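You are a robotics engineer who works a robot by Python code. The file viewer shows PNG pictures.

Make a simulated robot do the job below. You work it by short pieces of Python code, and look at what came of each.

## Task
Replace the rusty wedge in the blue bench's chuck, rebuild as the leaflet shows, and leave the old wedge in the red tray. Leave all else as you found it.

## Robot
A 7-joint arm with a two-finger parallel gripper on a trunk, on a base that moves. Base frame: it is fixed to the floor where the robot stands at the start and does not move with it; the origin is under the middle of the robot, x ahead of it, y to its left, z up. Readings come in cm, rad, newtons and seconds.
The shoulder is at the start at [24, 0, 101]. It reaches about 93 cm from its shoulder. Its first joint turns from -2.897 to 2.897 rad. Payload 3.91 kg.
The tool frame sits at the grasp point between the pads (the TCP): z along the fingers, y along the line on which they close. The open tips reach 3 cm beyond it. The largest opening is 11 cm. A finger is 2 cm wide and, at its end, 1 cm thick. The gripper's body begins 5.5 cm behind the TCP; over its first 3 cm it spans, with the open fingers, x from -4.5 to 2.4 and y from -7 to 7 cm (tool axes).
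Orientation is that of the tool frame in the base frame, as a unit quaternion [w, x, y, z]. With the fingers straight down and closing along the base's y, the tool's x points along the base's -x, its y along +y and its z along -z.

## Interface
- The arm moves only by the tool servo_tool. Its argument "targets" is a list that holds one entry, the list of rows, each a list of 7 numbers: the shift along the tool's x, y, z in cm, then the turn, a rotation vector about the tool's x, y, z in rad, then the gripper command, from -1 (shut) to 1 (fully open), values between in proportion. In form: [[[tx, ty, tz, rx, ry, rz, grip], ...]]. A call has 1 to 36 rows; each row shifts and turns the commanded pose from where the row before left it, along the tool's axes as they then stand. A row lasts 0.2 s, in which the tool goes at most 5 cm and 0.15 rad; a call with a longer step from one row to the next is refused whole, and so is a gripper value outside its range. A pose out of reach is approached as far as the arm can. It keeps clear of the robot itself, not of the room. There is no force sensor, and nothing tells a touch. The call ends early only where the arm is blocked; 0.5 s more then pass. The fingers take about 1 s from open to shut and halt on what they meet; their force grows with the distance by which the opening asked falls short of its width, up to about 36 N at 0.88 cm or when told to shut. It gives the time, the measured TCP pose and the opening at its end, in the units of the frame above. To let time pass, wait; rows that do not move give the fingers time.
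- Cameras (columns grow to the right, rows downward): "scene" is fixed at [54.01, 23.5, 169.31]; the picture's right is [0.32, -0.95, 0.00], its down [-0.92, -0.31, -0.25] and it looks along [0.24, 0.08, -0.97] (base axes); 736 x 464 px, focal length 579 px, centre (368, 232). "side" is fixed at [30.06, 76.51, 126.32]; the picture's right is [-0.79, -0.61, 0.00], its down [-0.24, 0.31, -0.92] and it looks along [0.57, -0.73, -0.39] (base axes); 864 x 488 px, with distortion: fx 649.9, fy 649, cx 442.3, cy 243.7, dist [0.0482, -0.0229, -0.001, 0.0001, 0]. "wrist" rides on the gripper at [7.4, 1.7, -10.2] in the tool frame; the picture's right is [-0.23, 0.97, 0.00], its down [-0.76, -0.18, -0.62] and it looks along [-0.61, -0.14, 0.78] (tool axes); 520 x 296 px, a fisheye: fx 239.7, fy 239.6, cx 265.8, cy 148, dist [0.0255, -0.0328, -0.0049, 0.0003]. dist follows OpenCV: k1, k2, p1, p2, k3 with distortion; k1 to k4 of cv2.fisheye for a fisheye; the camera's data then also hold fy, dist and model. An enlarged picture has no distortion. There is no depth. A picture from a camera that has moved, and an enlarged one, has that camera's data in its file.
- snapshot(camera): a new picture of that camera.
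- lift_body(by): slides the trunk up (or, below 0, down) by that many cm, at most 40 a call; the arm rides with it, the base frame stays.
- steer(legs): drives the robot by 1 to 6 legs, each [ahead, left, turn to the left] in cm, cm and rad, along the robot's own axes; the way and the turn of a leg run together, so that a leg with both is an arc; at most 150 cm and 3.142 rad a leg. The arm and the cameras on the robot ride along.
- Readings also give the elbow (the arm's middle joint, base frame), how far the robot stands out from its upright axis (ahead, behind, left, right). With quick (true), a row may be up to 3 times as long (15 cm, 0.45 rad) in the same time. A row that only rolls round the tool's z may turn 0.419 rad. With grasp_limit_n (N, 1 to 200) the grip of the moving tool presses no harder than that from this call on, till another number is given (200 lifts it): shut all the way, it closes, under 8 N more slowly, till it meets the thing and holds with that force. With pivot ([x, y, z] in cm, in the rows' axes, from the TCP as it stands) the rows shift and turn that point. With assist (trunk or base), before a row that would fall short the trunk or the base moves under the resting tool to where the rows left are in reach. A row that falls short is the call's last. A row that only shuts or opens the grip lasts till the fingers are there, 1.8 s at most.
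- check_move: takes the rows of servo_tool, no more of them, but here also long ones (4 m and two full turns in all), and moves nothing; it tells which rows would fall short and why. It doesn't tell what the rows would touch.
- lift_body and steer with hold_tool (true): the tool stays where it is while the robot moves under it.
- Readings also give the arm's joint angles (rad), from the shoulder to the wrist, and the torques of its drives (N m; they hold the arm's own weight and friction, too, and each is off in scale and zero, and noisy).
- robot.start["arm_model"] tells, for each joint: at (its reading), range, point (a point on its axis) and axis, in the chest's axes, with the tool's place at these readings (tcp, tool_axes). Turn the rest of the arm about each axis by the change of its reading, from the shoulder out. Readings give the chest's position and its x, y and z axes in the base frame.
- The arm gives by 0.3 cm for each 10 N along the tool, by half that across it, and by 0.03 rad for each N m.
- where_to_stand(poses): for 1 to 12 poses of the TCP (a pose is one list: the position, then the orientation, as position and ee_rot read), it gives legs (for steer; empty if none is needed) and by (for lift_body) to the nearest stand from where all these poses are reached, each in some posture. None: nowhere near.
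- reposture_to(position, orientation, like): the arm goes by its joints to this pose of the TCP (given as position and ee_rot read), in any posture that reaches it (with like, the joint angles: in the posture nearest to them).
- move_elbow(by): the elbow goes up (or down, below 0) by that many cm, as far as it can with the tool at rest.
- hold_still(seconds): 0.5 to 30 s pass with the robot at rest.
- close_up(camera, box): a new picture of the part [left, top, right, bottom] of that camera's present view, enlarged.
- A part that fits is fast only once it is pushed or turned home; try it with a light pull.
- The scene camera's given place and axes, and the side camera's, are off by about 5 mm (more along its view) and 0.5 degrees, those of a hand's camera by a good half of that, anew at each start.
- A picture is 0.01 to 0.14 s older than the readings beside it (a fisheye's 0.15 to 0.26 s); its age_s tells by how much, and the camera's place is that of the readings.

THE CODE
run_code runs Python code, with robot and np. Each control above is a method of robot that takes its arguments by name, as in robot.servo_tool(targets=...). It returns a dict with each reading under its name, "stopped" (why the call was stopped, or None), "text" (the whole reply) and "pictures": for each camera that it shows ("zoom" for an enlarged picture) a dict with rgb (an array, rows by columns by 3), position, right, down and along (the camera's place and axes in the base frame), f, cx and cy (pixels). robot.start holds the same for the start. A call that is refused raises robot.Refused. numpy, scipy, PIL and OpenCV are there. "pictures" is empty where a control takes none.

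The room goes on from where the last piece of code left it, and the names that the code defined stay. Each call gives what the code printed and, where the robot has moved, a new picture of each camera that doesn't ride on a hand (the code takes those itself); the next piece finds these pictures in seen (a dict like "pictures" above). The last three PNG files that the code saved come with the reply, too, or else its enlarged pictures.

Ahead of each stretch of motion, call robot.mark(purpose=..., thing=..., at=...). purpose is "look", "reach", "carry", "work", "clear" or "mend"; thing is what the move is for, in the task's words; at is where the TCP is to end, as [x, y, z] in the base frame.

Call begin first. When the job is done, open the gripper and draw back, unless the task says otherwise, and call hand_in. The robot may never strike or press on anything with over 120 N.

Request:
begin()

```text
The code runs in /workdir/runs/start0.
time: 0.0
position: [54.84, 2.68, 103.6]
ee_rot: [0.0, 0.0, 1.0, -0.001]
gripper_width: 11.02
joint angles: [-1.274, 1.838, 0.977, 2.211, 0.983, 1.848, 2.037]
joint torques: [-0.82, 11.84, -7.34, -4.15, 0.04, -0.07, 0.03]
elbow: [36.72, 32.09, 112.17]
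trunk travel left (down, up): [-52.5, 15.7]
robot x, y, heading: [-0.04, -0.04, -0.001]
stands out: [59.6, 34.0, 38.5, 34.0]
chest position: [13.96, -0.03, 101.0]
chest axes: [[1.0, 0.0, 0.0], [0.0, 1.0, 0.0], [0.0, 0.0, 1.0]]
at 0 s; pictures: scene, side
```

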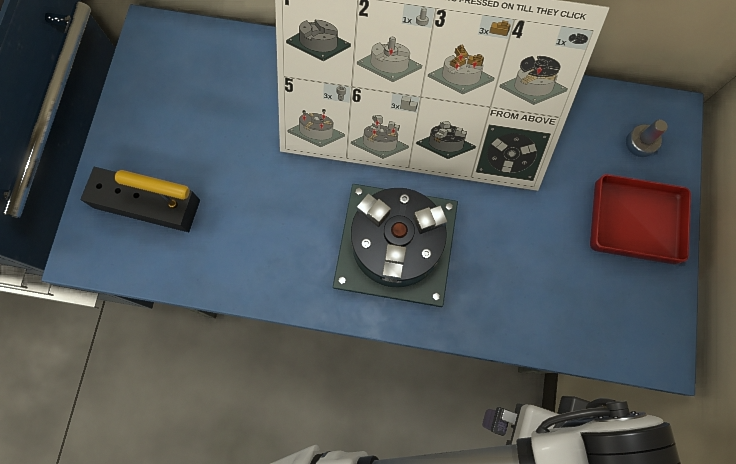

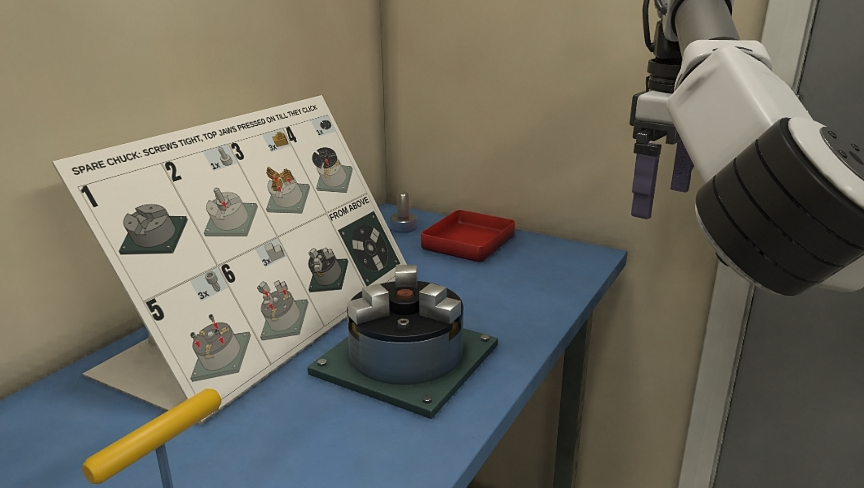

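```python
from PIL import Image
import cv2, json
print(robot.start.keys())
print(robot.start['arm_model'])
print(robot.start['text'])
def save(p,name):
    Image.fromarray(np.asarray(p['rgb']).astype(np.uint8)).save(name)
def cu(cam,box,name):
    r=robot.close_up(camera=cam,box=box)
    p=r['pictures']['zoom']
    save(p,name)
    return p
z1=cu('side',[50,80,410,430],'a.png')
z2=cu('scene',[270,0,610,200],'b.png')
z3=cu('scene',[320,170,480,320],'c.png')
print({k:v for k,v in z1.items() if k!='rgb'}, z1['rgb'].shape)
```

```text
dict_keys(['stopped', 'text', 'time', 'position', 'ee_rot', 'gripper_width', 'joint angles', 'joint torques', 'elbow', 'trunk travel left (down, up)', 'robot x, y, heading', 'stands out', 'chest position', 'chest axes', 'pictures', 'arm_model'])
{'at': [-1.27479, 1.83731, 0.97738, 2.2122, 0.98262, 1.84865, 2.03767], 'range': [[-2.86234, 2.86234], [-1.15192, 2.16421], [-2.56563, 2.56563], [0.03491, 2.56563], [-2.86234, 2.86234], [-2.00713, 2.00713], [-3.00197, 3.00197]], 'point': [[10.0, 0.0, 10.0], [10.0, 0.0, 0.0], [13.04, 9.97, 2.84], [22.78, 31.87, 11.38], [30.14, 23.78, 16.43], [40.73, 2.76, 23.16], [40.73, 2.76, 16.16]], 'axis': [[0.0, 0.0, -1.0], [0.9565, -0.2917, 0.0], [0.2814, 0.9228, 0.2633], [0.5986, 0.0457, -0.7998], [0.4326, -0.8587, 0.2748], [0.893, 0.45, 0.0003], [0.0005, -0.0003, -1.0]], 'slides': [False, False, False, False, False, False, False], 'tcp': [40.74, 2.75, 2.66], 'tool_axes': [[-1.0, 0.0, -0.0005], [0.0, 1.0, -0.0003], [0.0005, -0.0003, -1.0]]}
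time: 0.0
position: [54.84, 2.68, 103.6]
ee_rot: [0.0, 0.0, 1.0, -0.001]
gripper_width: 11.02
joint angles: [-1.274, 1.838, 0.977, 2.211, 0.983, 1.848, 2.037]
joint torques: [-0.82, 11.84, -7.34, -4.15, 0.04, -0.07, 0.03]
elbow: [36.72, 32.09, 112.17]
trunk travel left (down, up): [-52.5, 15.7]
robot x, y, heading: [-0.04, -0.04, -0.001]
stands out: [59.6, 34.0, 38.5, 34.0]
chest position: [13.96, -0.03, 101.0]
chest axes: [[1.0, 0.0, 0.0], [0.0, 1.0, 0.0], [0.0, 0.0, 1.0]]
{'position': array([ 30.06,  76.51, 126.32]), 'right': array([-0.7886, -0.6149,  0.    ]), 'down': array([-0.24  ,  0.3077, -0.9207]), 'along': array([ 0.5662, -0.7261, -0.3902]), 'f': 905.0, 'cx': 608.5, 'cy': 227.3, 'age_s': 0.082} (486, 864, 3)
at 0 s; pictures: a.png, b.png, c.png
```

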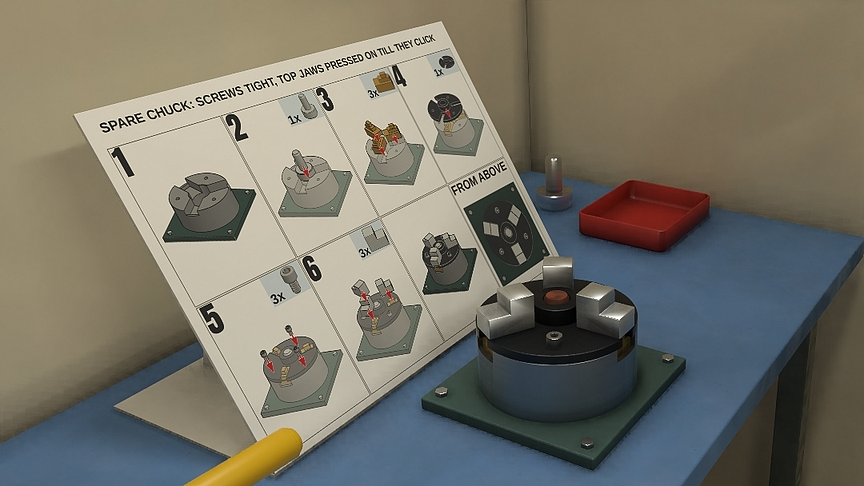

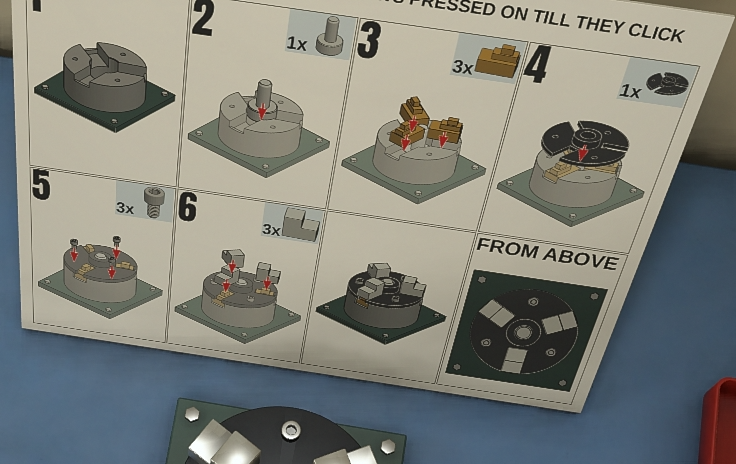

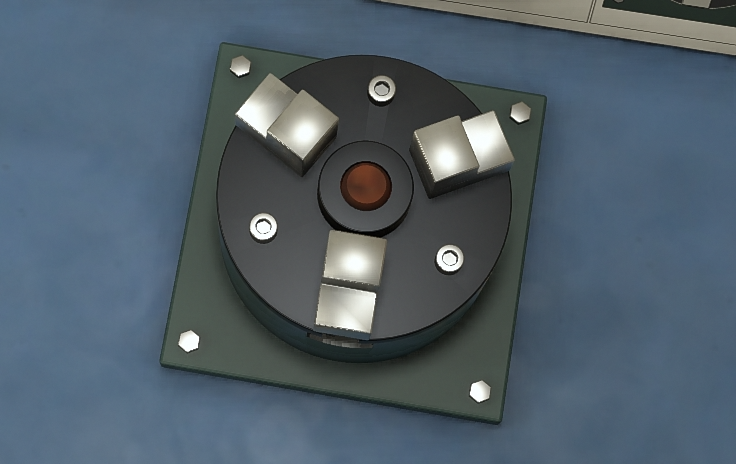

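```python
z1=cu('scene',[280,0,430,90],'a.png')
z2=cu('scene',[425,5,595,110],'b.png')
z3=cu('scene',[280,75,430,170],'c.png')
```

```text
at 0 s; pictures: a.png, b.png, c.png
```

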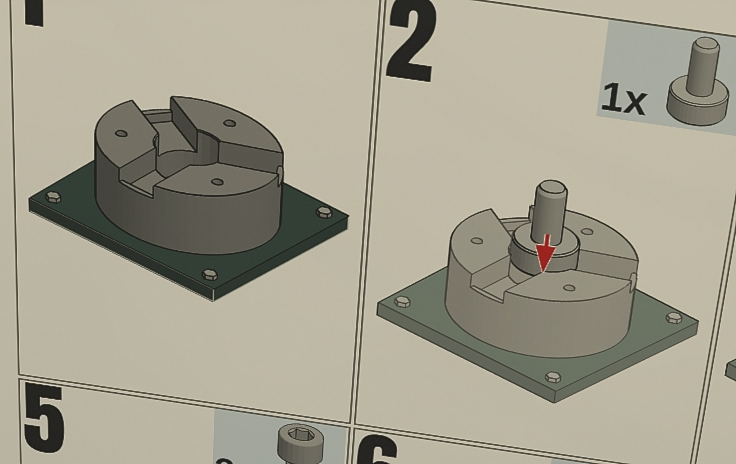

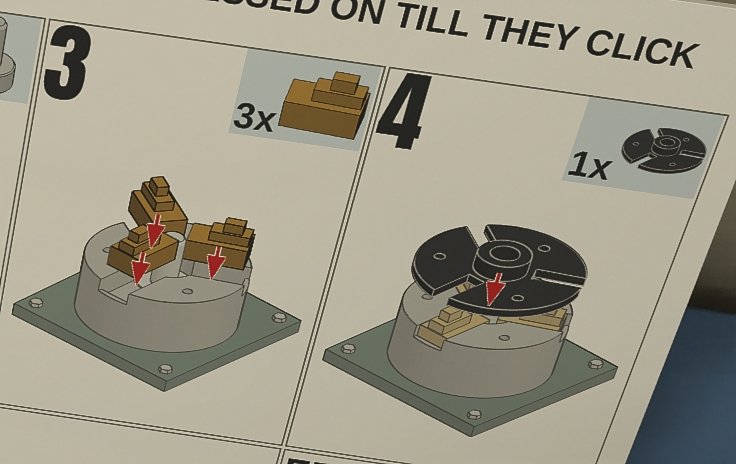

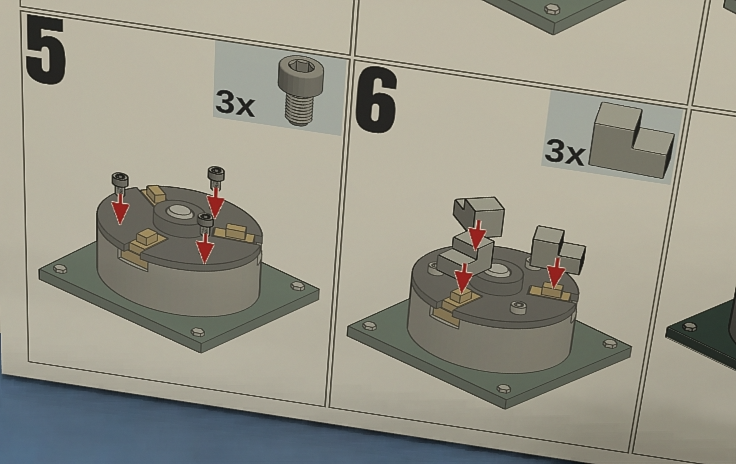

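```python
z1=cu('scene',[425,10,525,100],'a.png')
z2=cu('side',[230,110,360,220],'b.png')
z3=cu('side',[110,140,270,260],'c.png')
```

```text
at 0 s; pictures: a.png, b.png, c.png
```

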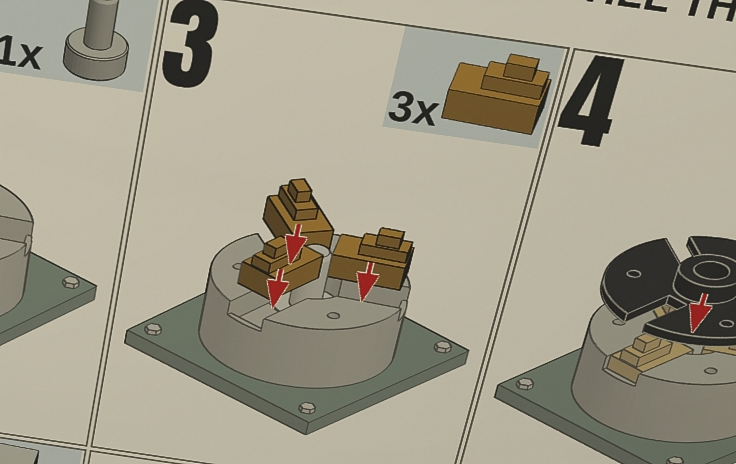

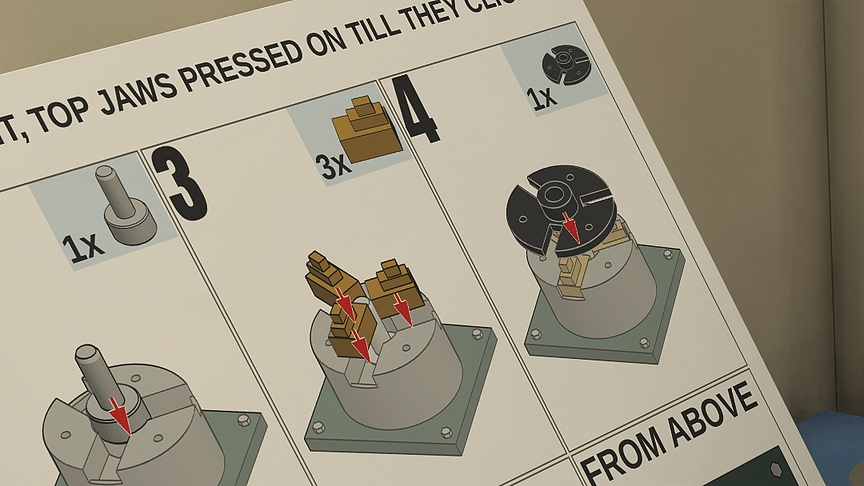

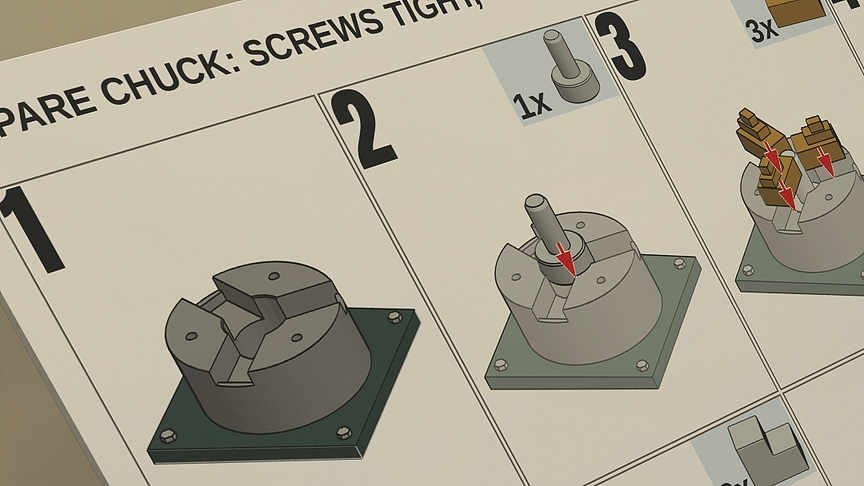

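```python
z1=cu('side',[300,250,510,420],'a.png')
z2=cu('scene',[70,150,210,240],'b.png')
z3=cu('scene',[570,100,710,270],'c.png')
```

```text
at 0 s; pictures: a.png, b.png, c.png
```

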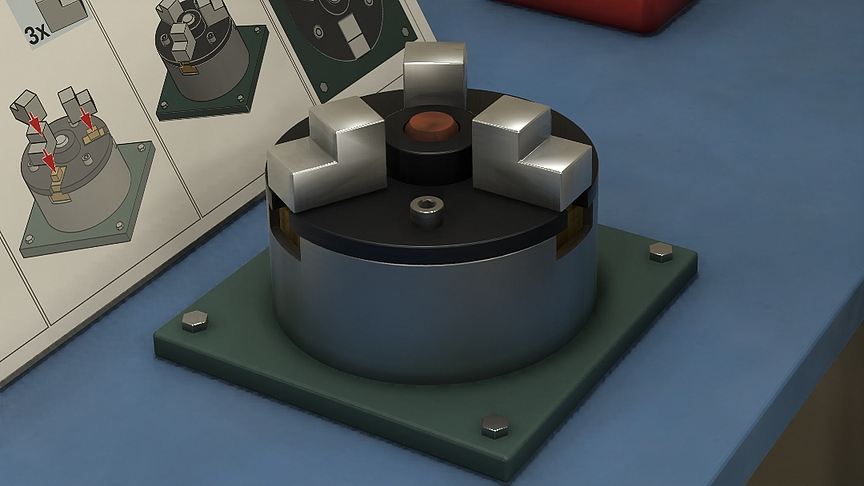

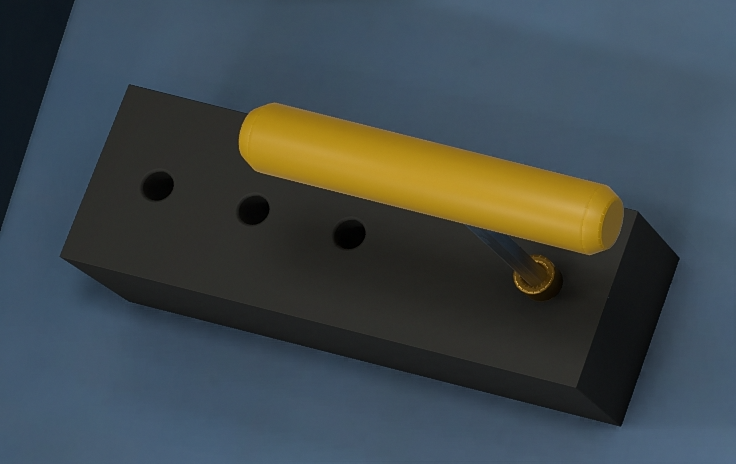

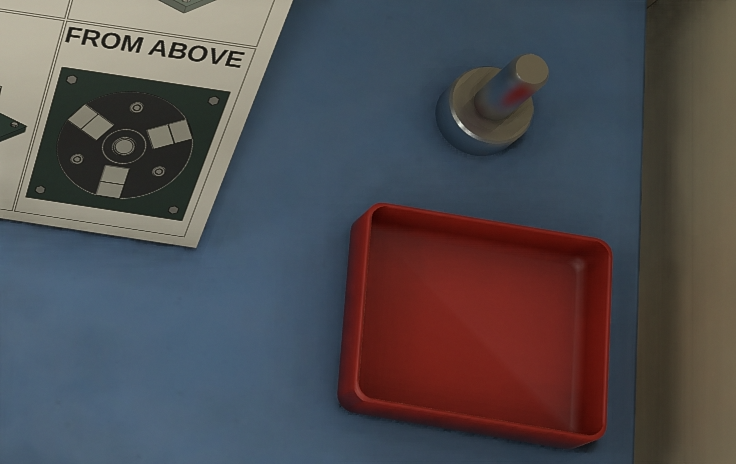

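```python
from scipy.spatial.transform import Rotation as Rot
np.set_printoptions(precision=3,suppress=True,linewidth=150)
def camR(p):
    R=np.array([p['right'],p['down'],p['along']],float).T
    u,s,vt=np.linalg.svd(R); return u@vt
def ray(p,uv):
    uv=np.array(uv,float)
    if p.get('dist') is not None:
        K=np.array([[p['f'],0,p['cx']],[0,p.get('fy',p['f']),p['cy']],[0,0,1]],float)
        if 'fish' in str(p.get('model')):
            n=cv2.fisheye.undistortPoints(uv.reshape(1,1,2),K,np.array(p['dist'],float)).ravel()
        else:
            n=cv2.undistortPoints(uv.reshape(1,1,2),K,np.array(p['dist'],float)).ravel()
    else:
        n=np.array([(uv[0]-p['cx'])/p['f'],(uv[1]-p['cy'])/p['f']])
    d=camR(p)@np.array([n[0],n[1],1]); return np.array(p['position'],float),d/np.linalg.norm(d)
def proj(p,X):
    X=np.atleast_2d(np.array(X,float)); Y=(X-np.array(p['position']))@camR(p)
    if p.get('dist') is not None:
        K=np.array([[p['f'],0,p['cx']],[0,p.get('fy',p['f']),p['cy']],[0,0,1]],float)
        if 'fish' in str(p.get('model')):
            uv,_=cv2.fisheye.projectPoints(Y.reshape(-1,1,3),np.zeros(3),np.zeros(3),K,np.array(p['dist'],float))
        else:
            uv,_=cv2.projectPoints(Y.reshape(-1,1,3),np.zeros(3),np.zeros(3),K,np.array(p['dist'],float))
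        return uv.reshape(-1,2)
    return np.c_[Y[:,0]/Y[:,2]*p['f']+p['cx'],Y[:,1]/Y[:,2]*p['f']+p['cy']]
def atz(p,uv,z):
    o,d=ray(p,uv); return o+d*(z-o[2])/d[2]
def tri(*obs):
    A=np.zeros((3,3));b=np.zeros(3);rs=[]
    for p,uv in obs:
        o,d=ray(p,uv);M=np.eye(3)-np.outer(d,d);A+=M;b+=M@o;rs.append((o,M))
    X=np.linalg.solve(A,b); return X,[round(float(np.linalg.norm(M@(X-o))),3) for o,M in rs]
S0=cu('scene',[320,170,480,320],'a.png')
D0=cu('side',[300,250,510,420],'b.png')
r=robot.snapshot(camera='wrist'); W0=r['pictures']['wrist']; save(W0,'c.png')
print({k:v for k,v in W0.items() if k!='rgb'})
print({k:v for k,v in S0.items() if k!='rgb'})
print({k:v for k,v in D0.items() if k!='rgb'})
pairs={'boltFL':((189,341),(495,424)),'boltBL':((240,66),(195,318)),'boltFR':((480,391),(661,249)),'wedge':((366,185),(431,121)),'screwL':((263,226),(427,204))}
for k,(a,b) in pairs.items(): print(k,tri((S0,a),(D0,b)))
print(r['text'])
```

```text
{'position': array([ 47.22,   4.54, 114.  ]), 'right': array([ 0.226,  0.974, -0.001]), 'down': array([ 0.761, -0.176,  0.624]), 'along': array([ 0.608, -0.142, -0.781]), 'f': 239.7, 'cx': 265.8, 'cy': 148.0, 'fy': 239.6, 'dist': array([ 0.025, -0.033, -0.005,  0.   ]), 'model': 'fisheye', 'age_s': 0.25}
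{'position': array([ 54.01,  23.5 , 169.31]), 'right': array([ 0.32 , -0.948,  0.   ]), 'down': array([-0.917, -0.31 , -0.25 ]), 'along': array([ 0.237,  0.08 , -0.968]), 'f': 1791.0, 'cx': 269.0, 'cy': 191.8, 'age_s': 0.062}
{'position': array([ 30.06,  76.51, 126.32]), 'right': array([-0.789, -0.615,  0.   ]), 'down': array([-0.24 ,  0.308, -0.921]), 'along': array([ 0.566, -0.726, -0.39 ]), 'f': 1861.9, 'cx': 538.5, 'cy': -18.2, 'age_s': 0.082}
boltFL (array([66.745, 31.904, 83.835]), [0.13, 0.13])
boltBL (array([80.708, 34.1  , 84.001]), [0.159, 0.159])
boltFR (array([68.879, 17.882, 83.951]), [0.105, 0.105])
wedge (array([74.828, 25.972, 91.589]), [0.141, 0.141])
screwL (array([71.765, 29.81 , 90.551]), [0.111, 0.111])
taken
at 0 s; pictures: a.png, b.png, c.png
```

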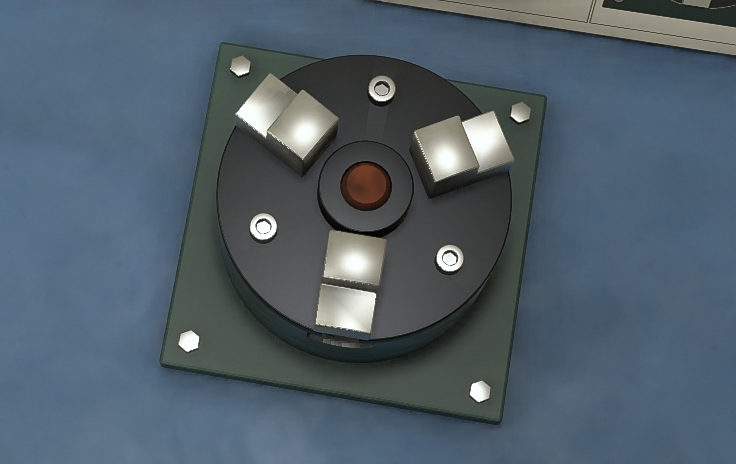

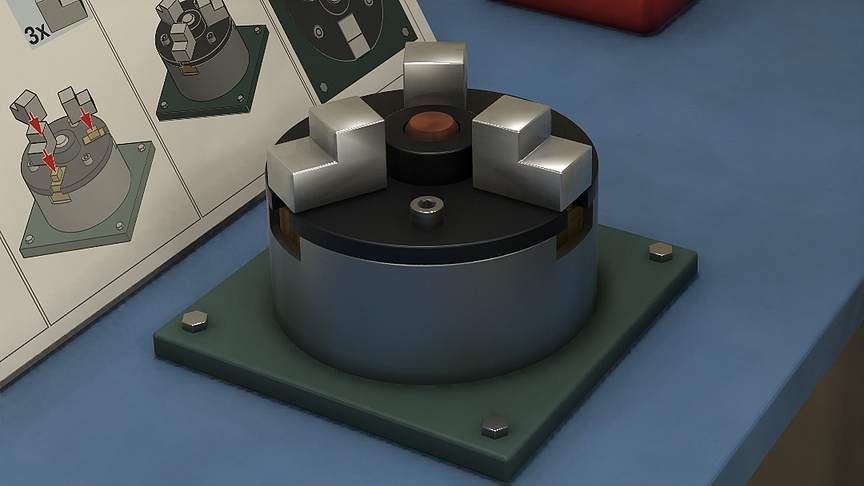

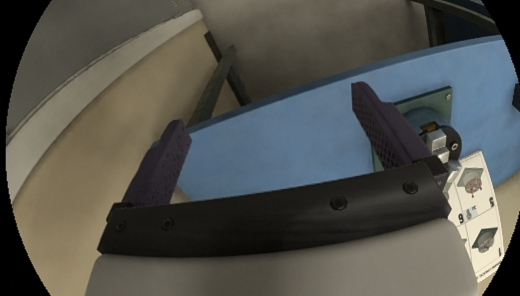

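```python
S1=cu('scene',[338,184,460,261],'a.png')
S2=cu('scene',[338,215,460,292],'b.png')
D1=cu('side',[335,260,479,341],'c.png')
for p in (S1,S2,D1): print(p['f'],p['cx'],p['cy'])
```

```text
3488.9 181.2 289.2
3488.9 181.2 102.4
3902.4 643.5 -98.3
at 0 s; pictures: a.png, b.png, c.png
```

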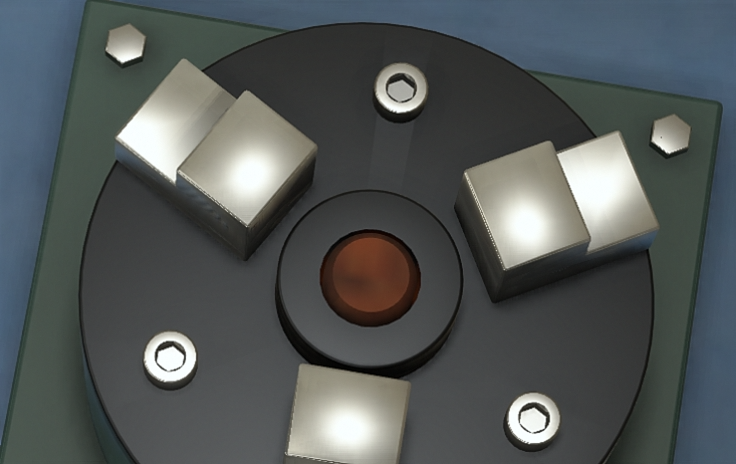

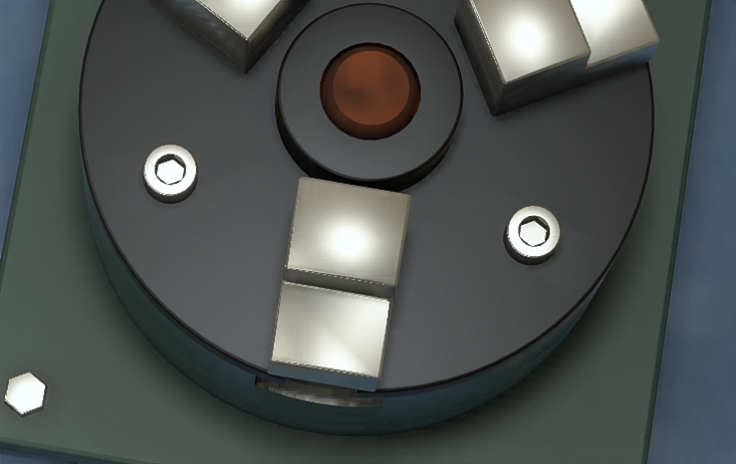

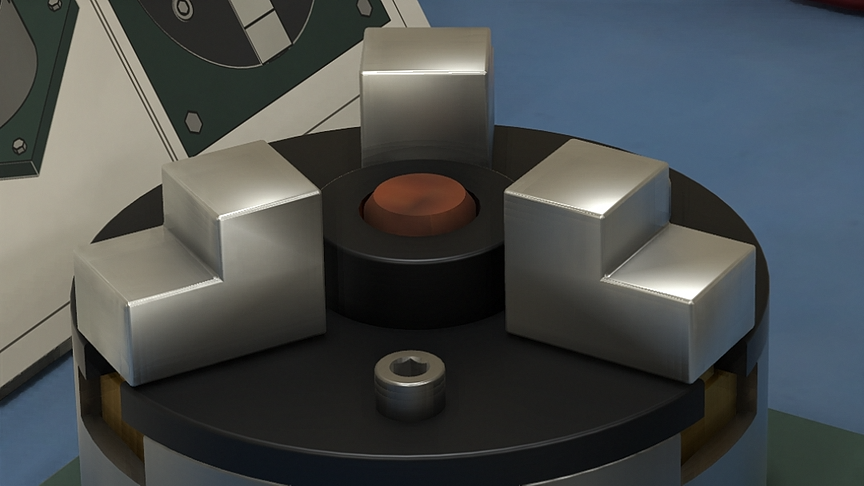

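```python
L=[('A_in_l',S2,(300,177),(504,191)),('A_in_r',S2,(410,195),(572,139)),('A_out_l',S2,(287,268),(602,217)),('A_out_r',S2,(397,286),(668,164)),
('A_low_l',S2,(272,358),(692,301)),('A_low_r',S2,(378,376),(755,246)),('A_bot_l',S2,(268,374),(690,384)),
('B_in_far',S1,(317,145),(262,140)),('B_in_near',S1,(248,228),(320,191)),('B_out_near',S1,(177,173),(220,217)),('B_out_far',S1,(245,90),(162,166)),
('B_low_near',S1,(116,138),(129,304)),('B_low_far',S1,(183,58),(74,249)),('B_bot',S1,(246,260),(326,333)),
('C_in_b',S1,(463,171),(362,72)),('C_in_f',S1,(503,270),(486,73)),('C_out_b',S1,(551,141),(366,28)),('C_out_f',S1,(590,239),(490,28)),
('wedge',S1,(371,273),(420,194)),('hub',S1,(370,278),(420,209)),('screwL',S1,(170,357),(410,367))]
P={}
for k,p,a,b in L:
    P[k],e=tri((p,a),(D1,b)); print(k,P[k],e)
S=robot.snapshot(camera='scene')['pictures']['scene']; D=robot.snapshot(camera='side')['pictures']['side']
print('bench corner front right',tri((S,(695,394)),(D,(627,252))))
K1=cu('scene',[80,155,202,232],'a.png')
K2=cu('side',[70,370,280,488],'b.png')
N2=cu('side',[380,180,524,270],'c.png')
N1=cu('scene',[570,100,710,270],'d.png')
```

```text
A_in_l [72.008 26.781 92.872] [0.108, 0.108]
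A_in_r [72.394 24.301 92.868] [0.095, 0.095]
A_out_l [69.948 26.411 92.833] [0.12, 0.12]
A_out_r [70.331 23.945 92.83 ] [0.103, 0.103]
A_low_l [68.109 26.116 91.574] [0.094, 0.094]
A_low_r [68.465 23.712 91.594] [0.078, 0.078]
A_bot_l [68.065 26.161 89.855] [0.13, 0.13]
B_in_far [77.013 28.019 92.884] [0.11, 0.11]
B_in_near [74.664 28.91  92.884] [0.139, 0.139]
B_out_near [75.374 30.856 92.91 ] [0.139, 0.139]
B_out_far [77.738 29.998 92.889] [0.112, 0.112]
B_low_near [76.084 32.596 91.607] [0.137, 0.137]
B_low_far [78.416 31.733 91.621] [0.12, 0.12]
B_bot [74.693 28.9   89.858] [0.107, 0.107]
C_in_b [77.463 24.659 92.938] [0.096, 0.096]
C_in_f [75.546 23.102 92.892] [0.105, 0.105]
C_out_b [78.823 22.981 92.895] [0.12, 0.12]
C_out_f [76.858 21.439 92.901] [0.09, 0.09]
wedge [74.865 25.948 91.568] [0.093, 0.093]
hub [74.846 25.954 91.245] [0.111, 0.111]
screwL [71.753 29.798 90.555] [0.125, 0.125]
bench corner front right (array([ 67.47 , -22.028,  82.11 ]), [0.045, 0.045])
at 0 s; pictures: b.png, c.png, d.png
```

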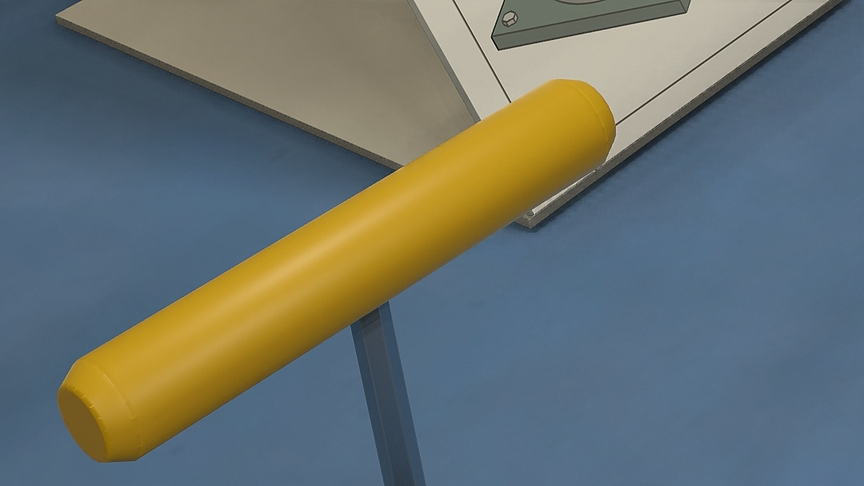

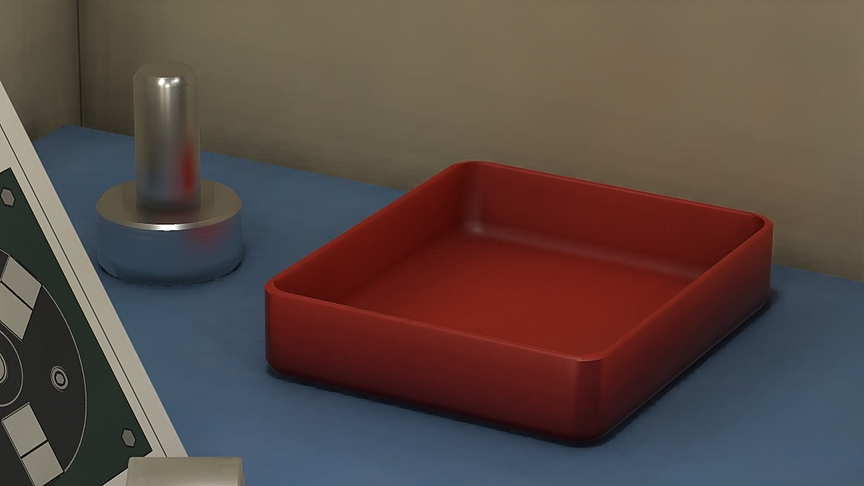

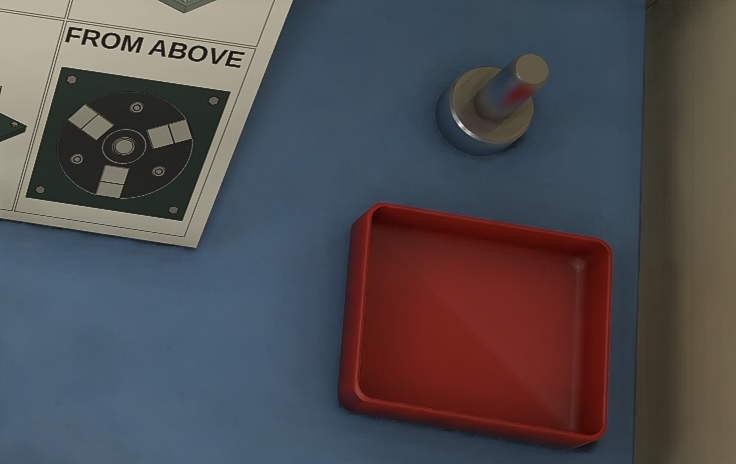

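```python
save(K1,'a.png')
print('new wedge top',tri((N1,(532,69)),(N2,(165,67))))
print('new wedge shoulder',tri((N1,(492,104)),(N2,(169,203))))
for a,b in [((354,393),(598,358)),((376,205),(268,286)),((610,245),(465,162)),((603,441),(771,220))]: print('tray',tri((N1,a),(N2,b)))
print('leaflet BL',tri((S,(279,152)),(K2,(530,227))))
print('leaflet TR',tri((S,(608,8)),(D,(323,96))))
ZB=82.3
print('leaflet BR',atz(S,(539,190),ZB))
print('leaflet TL side ray', [atz(D,(53,161),z) for z in (105,107,109)])
for uv in [(42,281),(695,394),(702,93),(132,6)]: print('bench',atz(S,uv,ZB))
print('plate',[atz(S0,uv,83.4) for uv in [(160,362),(501,421),(547,96),(221,43)]])
print(tri((S0,(160,362)),(D0,(509,462))), tri((S0,(221,43)),(D0,(153,336))))
```

```text
new wedge top (array([103.277,  -6.095,  89.526]), [0.144, 0.144])
new wedge shoulder (array([103.317,  -6.142,  84.718]), [0.125, 0.125])
tray (array([83.475, -2.297, 85.642]), [0.092, 0.092])
tray (array([94.72 , -0.954, 85.515]), [0.108, 0.108])
tray (array([ 96.659, -13.866,  85.452]), [0.159, 0.159])
tray (array([ 85.495, -15.596,  85.453]), [0.19, 0.19])
leaflet BL (array([83.302, 48.517, 82.739]), [0.183, 0.183])
leaflet TR (array([104.408,  10.069, 108.659]), [0.003, 0.003])
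leaflet BR [90.439  7.251 82.3  ]
leaflet TL side ray [array([112.401,  45.37 , 105.   ]), array([104.677,  48.291, 107.   ]), array([ 96.952,  51.212, 109.   ])]
bench [52.167 75.135 82.3  ]
bench [ 67.482 -21.911  82.3  ]
bench [115.468 -14.079  82.3  ]
bench [100.425  82.157  82.3  ]
plate [array([65.28 , 32.866, 83.4  ]), array([67.822, 16.419, 83.4  ]), array([84.194, 18.949, 83.4  ]), array([81.612, 35.382, 83.4  ])]
(array([65.344, 32.907, 83.378]), [0.072, 0.072]) (array([81.741, 35.484, 83.435]), [0.167, 0.167])
at 0 s; pictures: a.png
```

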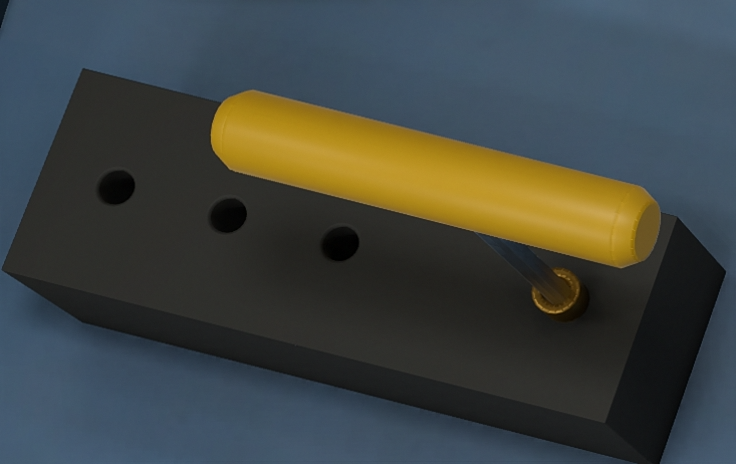

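```python
e1=tri((K1,(223,128)),(K2,(82,422)));e2=tri((K1,(647,230)),(K2,(593,114)))
print(e1,e2,np.linalg.norm(e1[0]-e2[0]),(e1[0]+e2[0])/2, np.degrees(np.arctan2(*(e1[0]-e2[0])[[1,0]])))
kc=(e1[0]+e2[0])/2
for z in (85,86,87,88,89):
    print(z,'collar',atz(K1,(556,291),z),'top corner',atz(K1,(604,422),z),atz(K1,(677,215),z),atz(K1,(2,269),z))
print('bottom corners',atz(K1,(725,271),82.4),atz(K1,(83,322),82.4))
def Rdown(yaw):
    # yaw 0 = start pose (tool x = -X, y=+Y)
    return Rot.from_euler('z',yaw).as_matrix()@np.diag([-1.,1,-1])
def quat(R):
    q=Rot.from_matrix(R).as_quat(); return [q[3],q[0],q[1],q[2]]
def qR(q): return Rot.from_quat([q[1],q[2],q[3],q[0]]).as_matrix()
poses=[[74.8,26,92]+quat(Rdown(0.15)),[103.3,-6.1,89]+quat(Rdown(0)),[90,-8,90]+quat(Rdown(0)),[66,58,100]+quat(Rdown(0.15)),[74.8,26,115]+quat(Rdown(0.15))]
print(robot.where_to_stand(poses=poses)['text'])
```

```text
(array([68.606, 64.12 , 95.876]), [0.143, 0.143]) (array([69.436, 54.236, 95.729]), [0.103, 0.103]) 9.919921580400562 [69.021 59.178 95.802] 94.79816285453097
85 collar [69.366 60.165 85.   ] top corner [66.592 57.654 85.   ] [72.21  58.058 85.   ] [65.415 73.689 85.   ]
86 collar [69.183 59.73  86.   ] top corner [66.443 57.249 86.   ] [71.994 57.649 86.   ] [65.28  73.094 86.   ]
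87 collar [69.001 59.295 87.   ] top corner [66.294 56.844 87.   ] [71.779 57.239 87.   ] [65.144 72.499 87.   ]
88 collar [68.819 58.86  88.   ] top corner [66.144 56.439 88.   ] [71.563 56.829 88.   ] [65.009 71.903 88.   ]
89 collar [68.637 58.425 89.   ] top corner [65.995 56.034 89.   ] [71.347 56.419 89.   ] [64.874 71.308 89.   ]
bottom corners [71.753 57.335 82.4  ] [65.129 72.61  82.4  ]
legs: [[22.5, 7.5, 0.0]]
by: 0.0
at 0 s; pictures: scene, side
```

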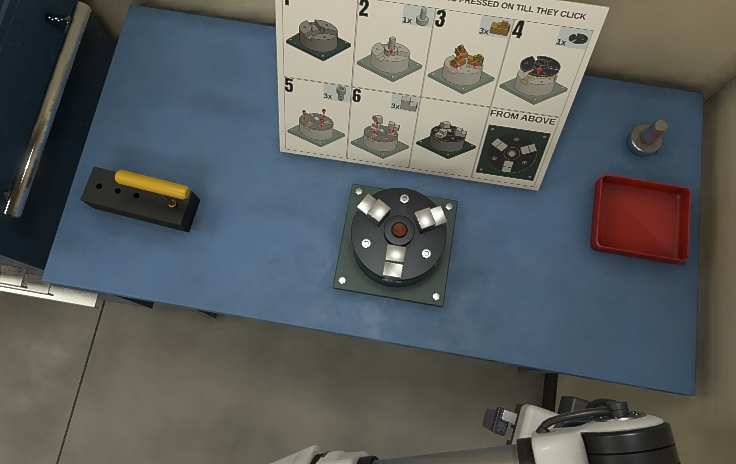

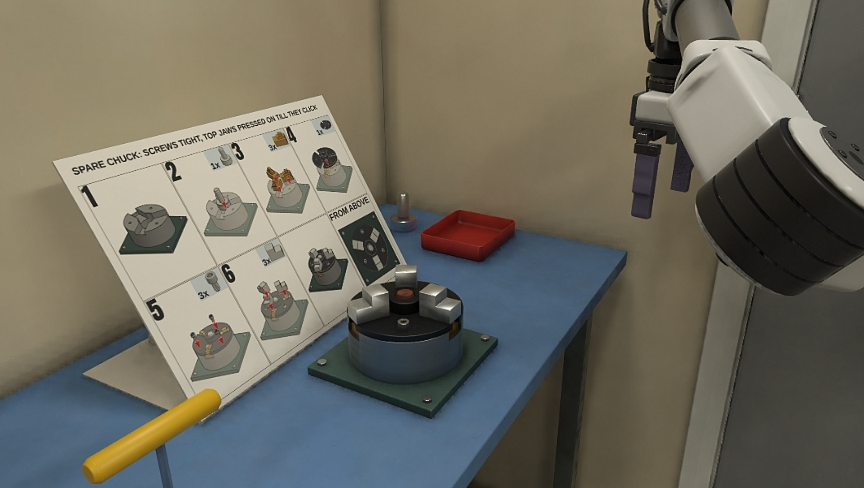

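```python
G1=cu('side',[600,120,744,230],'a.png')
G2=cu('scene',[460,380,582,457],'b.png')
r=robot.close_up(camera='wrist',box=[100,50,460,250]); G3=r['pictures']['zoom']; save(G3,'c.png')
print(r.keys(), {k:v for k,v in G3.items() if k!='rgb'})
print(robot.start['position'],robot.start['ee_rot'])
print(repr(W0['position']),np.array(W0['right']).tolist(),np.array(W0['down']).tolist(),np.array(W0['along']).tolist(),np.array(W0['dist']).tolist())
print('wall corner',tri((S,(736,77)),(D,(385,160))), )
print(robot.check_move(targets=[[[-20,23,5,0,0,0,1]]]))
```

```text
dict_keys(['stopped', 'text', '1.05 times; it has an f, cx and cy of its own', 'pictures']) {'position': array([ 47.22,   4.54, 114.  ]), 'right': array([ 0.226,  0.974, -0.001]), 'down': array([ 0.761, -0.176,  0.624]), 'along': array([ 0.608, -0.142, -0.781]), 'f': 252.6, 'cx': 226.4, 'cy': 256.2, 'age_s': 0.25}
[54.84, 2.68, 103.6] [0.0, 0.0, 1.0, -0.001]
array([ 47.22,   4.54, 114.  ]) [0.2262, 0.974, -0.0009] [0.7614, -0.1762, 0.6239] [0.6076, -0.1417, -0.7815] [0.0255, -0.0328, -0.0049, 0.0003]
wall corner (array([113.769, -13.95 ,  91.743]), [0.78, 0.78])
{'stopped': None, 'text': 'every row is in reach', 'every row is in reach': '', 'pictures': {}}
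at 0 s; pictures: scene, side, a.png, b.png, c.png
```

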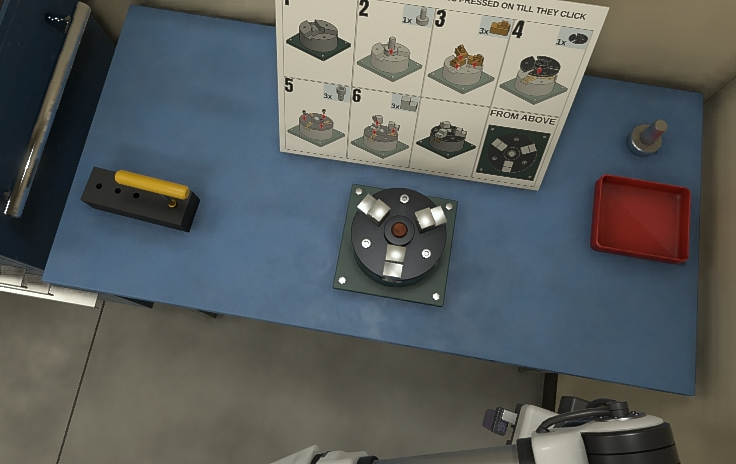

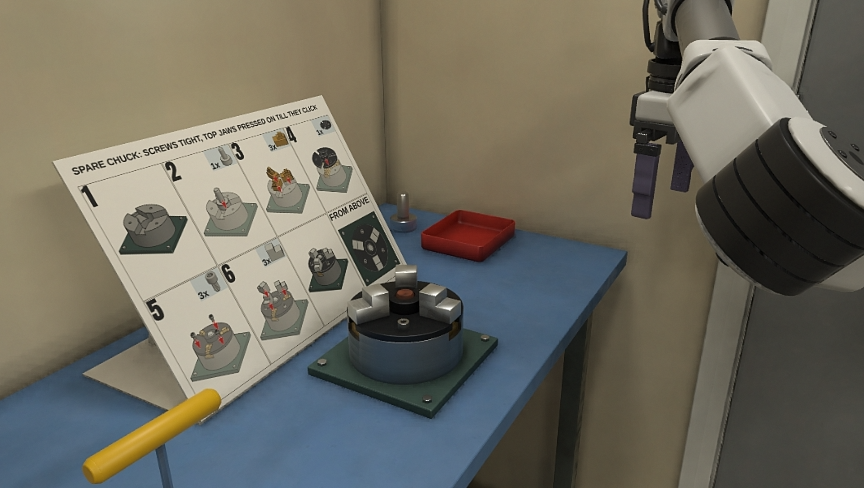

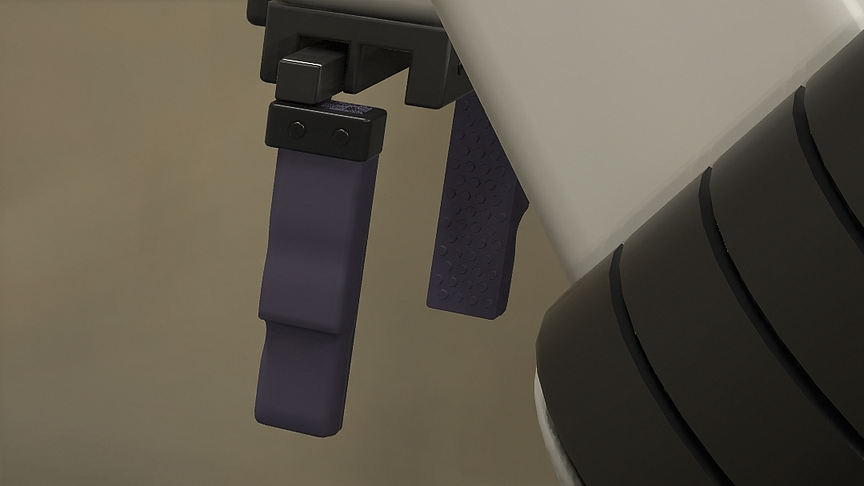

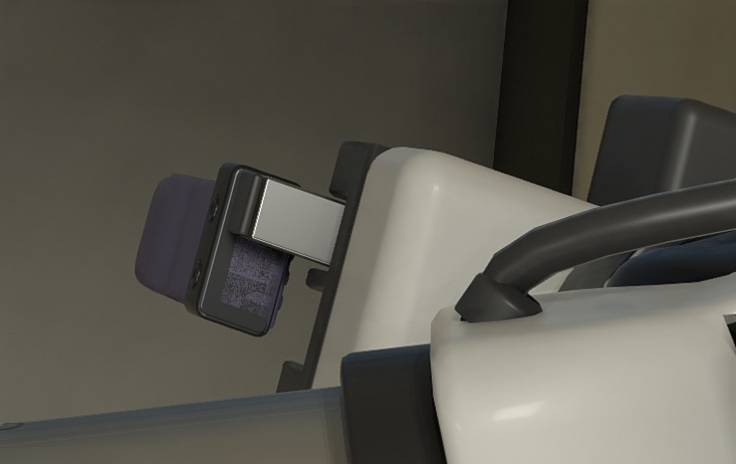

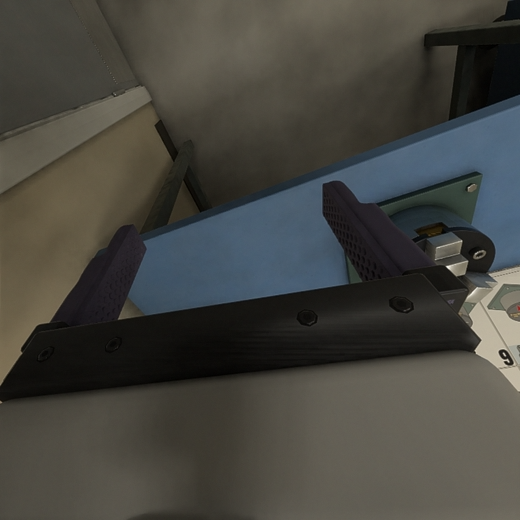

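```python
def wz(box,name=None):
    p=robot.close_up(camera='wrist',box=box)['pictures']['zoom']
    if name: save(p,name)
    return p
def overlay(p,pts,name,segs=(),scale=1):
    im=np.ascontiguousarray(np.asarray(p['rgb']).astype(np.uint8).copy())
    if scale!=1: im=cv2.resize(im,None,fx=scale,fy=scale,interpolation=cv2.INTER_CUBIC)
    f=lambda uv:tuple(int(round(((c+0.5)*scale-0.5)*16)) for c in uv)
    if len(pts):
        for uv in proj(p,pts):
            if np.all(np.abs(uv)<1e4): cv2.circle(im,f(uv),2*16,(255,0,0),1,cv2.LINE_AA,4)
    for s in segs:
        uv=proj(p,s)
        if np.all(np.abs(uv)<1e4):
            for i in range(len(uv)-1): cv2.line(im,f(uv[i]),f(uv[i+1]),(0,255,0),1,cv2.LINE_AA,4)
    Image.fromarray(im).save(name)
p0=np.array(robot.start['position']);R0=qR(robot.start['ee_rot'])
tips=np.array([[x,s*y,3] for x in(-1,1) for s in(-1,1) for y in (5.51,6.51)])
overlay(G1,p0+tips@R0.T,'a.png')
FA=wz([335,65,405,135]);FB=wz([140,105,210,175])
overlay(FA,p0+tips@R0.T,'b.png');overlay(FB,p0+tips@R0.T,'c.png')
for p in (FA,FB): print({k:v for k,v in p.items() if k!='rgb'})
print(proj(G1,p0+tips@R0.T))
```

```text
{'position': array([ 47.22,   4.54, 114.  ]), 'right': array([ 0.226,  0.974, -0.001]), 'down': array([ 0.761, -0.176,  0.624]), 'along': array([ 0.608, -0.142, -0.781]), 'f': 1337.8, 'cx': -396.9, 'cy': 570.6, 'age_s': 0.25}
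{'position': array([ 47.22,   4.54, 114.  ]), 'right': array([ 0.226,  0.974, -0.001]), 'down': array([ 0.761, -0.176,  0.624]), 'along': array([ 0.608, -0.142, -0.781]), 'f': 1501.8, 'cx': 875.4, 'cy': 316.0, 'age_s': 0.25}
[[418.62  303.212]
 [431.246 294.593]
 [263.137 409.352]
 [247.355 420.125]
 [488.504 316.859]
 [500.686 307.999]
 [338.253 426.134]
 [322.977 437.244]]
at 0 s; pictures: a.png, b.png, c.png
```

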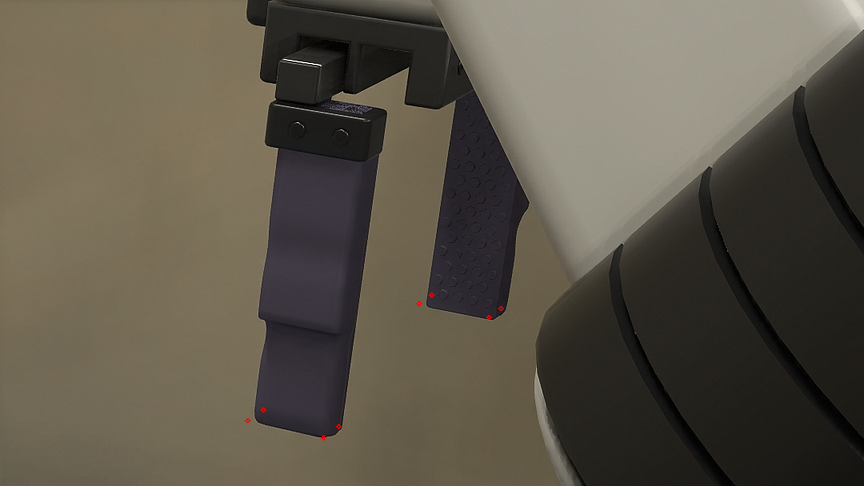

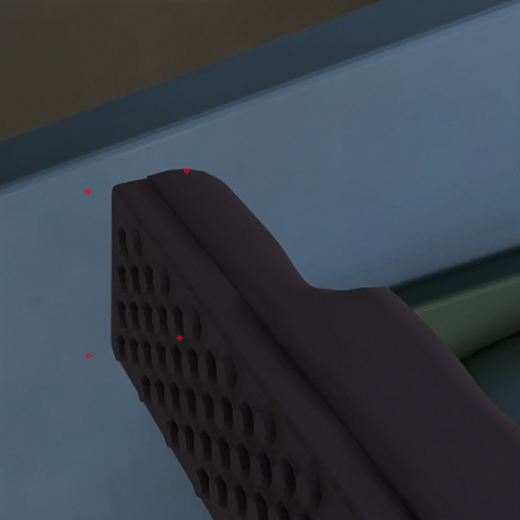

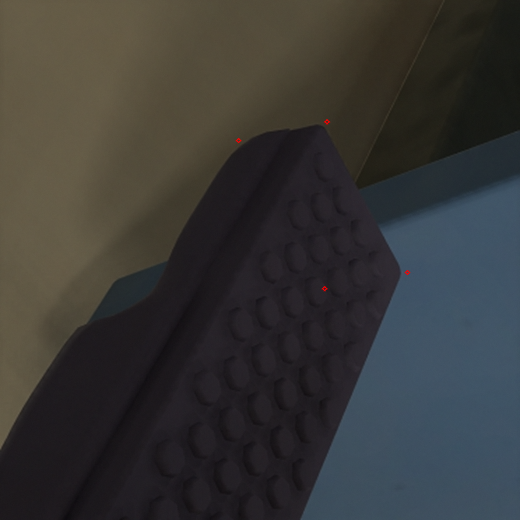

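```python
AM=robot.start['arm_model']
q0=np.array(AM['at']);PT=np.array(AM['point']);AX=np.array(AM['axis']);AX/=np.linalg.norm(AX,axis=1)[:,None];RG=np.array(AM['range'])
def fk(q,chest=np.zeros(3),Rc=np.eye(3)):
    R=np.eye(3);t=np.zeros(3);pts=[];axs=[]
    for i in range(7):
        pts.append(R@PT[i]+t);axs.append(R@AX[i])
        Ri=Rot.from_rotvec(AX[i]*(q[i]-q0[i])).as_matrix()
        t=R@(PT[i]-Ri@PT[i])+t;R=R@Ri
    p=R@np.array(AM['tcp'])+t;Rt=R@np.array(AM['tool_axes']).T
    return Rc@p+chest,Rc@Rt,np.array(pts)@Rc.T+chest,np.array(axs)@Rc.T
def ik(p,R,q,chest,Rc=np.eye(3),n=40):
    q=q.copy()
    for _ in range(n):
        pp,RR,pts,axs=fk(q,chest,Rc)
        e=np.r_[(p-pp)/30,Rot.from_matrix(R@RR.T).as_rotvec()]
        if np.linalg.norm(e)<1e-4:break
        J=np.vstack([np.cross(axs,pp-pts).T/30,axs.T])
        dq=J.T@np.linalg.solve(J@J.T+1e-4*np.eye(6),e)
        q+=dq*min(1,0.2/np.abs(dq).max())
    return q,np.linalg.norm(e)
for base in [(20,6,101),(20,6,110),(18,10,108),(15,8,110)]:
    ch=np.array([13.96+base[0],base[1],base[2]]);q=q0.copy();print(base)
    for nm,p,y in [('chuck',(74.8,26,95),100),('key',(69,59,98),185),('hole',(68,69,90),185),('chuck',(74.8,26,105),180),('tray',(90,-8,90),180),('new',(103.3,-6,90),180)]:
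        q,e=ik(np.array(p,float),Rdown(np.radians(y)),q,ch,n=100); print(' ',nm,q,round(e,3),fk(q,ch)[2][3])
```

```text
(20, 6, 101)
  chuck [-1.745  1.899  1.308  2.182  1.154  1.588  0.913] 0.0 [ 41.455  39.867 113.461]
  key [-1.825  1.948  1.579  1.322  1.203  1.655  0.402] 0.0 [ 38.971  39.302 114.216]
  hole [-1.649  1.788  1.703  0.884  1.32   1.608  0.687] 0.0 [ 44.699  41.425 108.285]
  chuck [-1.839  2.203  1.211  2.023  0.855  1.568 -0.302] 0.0 [ 39.641  34.167 123.282]
  tray [-0.59   2.256  1.88   1.847  0.935  1.16  -1.008] 0.0 [ 69.554  19.105 122.949]
  new [-0.401  2.063  1.99   1.316  0.973  1.341 -0.737] 0.0 [ 75.049  15.69  116.754]
(20, 6, 110)
  chuck [-1.723  1.772  1.5    2.258  1.37   1.497  0.861] 0.0 [ 42.106  41.351 117.443]
  key [-1.847  1.806  1.623  1.419  1.331  1.556  0.349] 0.0 [ 37.81   40.692 118.197]
  hole [-1.669  1.654  1.72   0.937  1.415  1.501  0.657] 0.0 [ 43.913  42.09  112.468]
  chuck [-1.776  2.015  1.334  2.169  1.075  1.504 -0.429] 0.0 [ 40.756  38.174 126.221]
  tray [-0.592  1.954  1.855  1.881  1.27   1.201 -1.177] 0.0 [ 73.864  22.043 122.528]
  new [-0.436  1.832  1.896  1.354  1.236  1.323 -0.832] 0.0 [ 77.165  17.776 118.204]
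(18, 10, 108)
  chuck [-1.616  1.853  1.477  2.254  1.293  1.464  0.76 ] 0.0 [ 43.914  44.606 118.352]
  key [-1.844  1.89   1.636  1.525  1.248  1.523  0.25 ] 0.0 [ 36.126  43.935 119.088]
  hole [-1.712  1.731  1.753  1.133  1.347  1.476  0.517] 0.0 [ 40.397  45.776 113.118]
  chuck [-1.695  2.131  1.328  2.149  0.976  1.451 -0.487] 0.0 [ 41.646  40.252 127.831]
  tray [-0.452  2.032  1.919  1.758  1.146  1.177 -1.137] 0.0 [ 72.893  21.327 122.948]
  new [-0.292  1.876  1.969  1.198  1.131  1.334 -0.791] 0.0 [ 76.183  16.881 117.489]
(15, 8, 110)
  chuck [-1.557  1.8    1.539  2.15   1.361  1.472  0.81 ] 0.0 [ 42.985  42.979 118.297]
  key [-1.739  1.831  1.66   1.391  1.299  1.532  0.278] 0.0 [ 36.582  42.971 118.939]
  hole [-1.581  1.67   1.755  0.927  1.38   1.485  0.585] 0.0 [ 42.048  43.923 112.921]
  chuck [-1.603  2.048  1.406  2.064  1.076  1.482 -0.478] 0.0 [ 41.418  39.82  127.029]
  tray [-0.484  1.902  1.872  1.673  1.255  1.253 -1.087] 0.0 [ 70.972  21.012 120.699]
  new [-0.279  1.766  1.904  1.049  1.231  1.389 -0.706] 0.0 [ 74.047  14.572 115.856]
at 0 s; pictures: none, as the robot has not moved
```

```python
for nm,uv in [('frame foot',(148,88)),('door bottom',(75,0)),('leg foot',(158,122)),('leg foot2',(188,143)),('left foot',(425,37))]:
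    print(nm,atz(G3,uv,0))
for uv in [(215,317),(520,368),(560,385)]: print(atz(S,uv,0))
X1=wz([120,0,300,130],'a.png');X2=wz([380,0,520,130],'b.png')
for base in [(20,7)]:
    print(base)
```

```text
frame foot [ 50.116 -26.588   0.   ]
door bottom [ 23.013 -39.557   0.   ]
leg foot [ 61.751 -27.415   0.   ]
leg foot2 [ 72.148 -18.118   0.   ]
left foot [57.959 71.464  0.   ]
[56.972 71.484  0.   ]
[ 71.365 -16.325   0.   ]
[ 70.45  -28.245   0.   ]
(20, 7)
at 0 s; pictures: a.png, b.png
```

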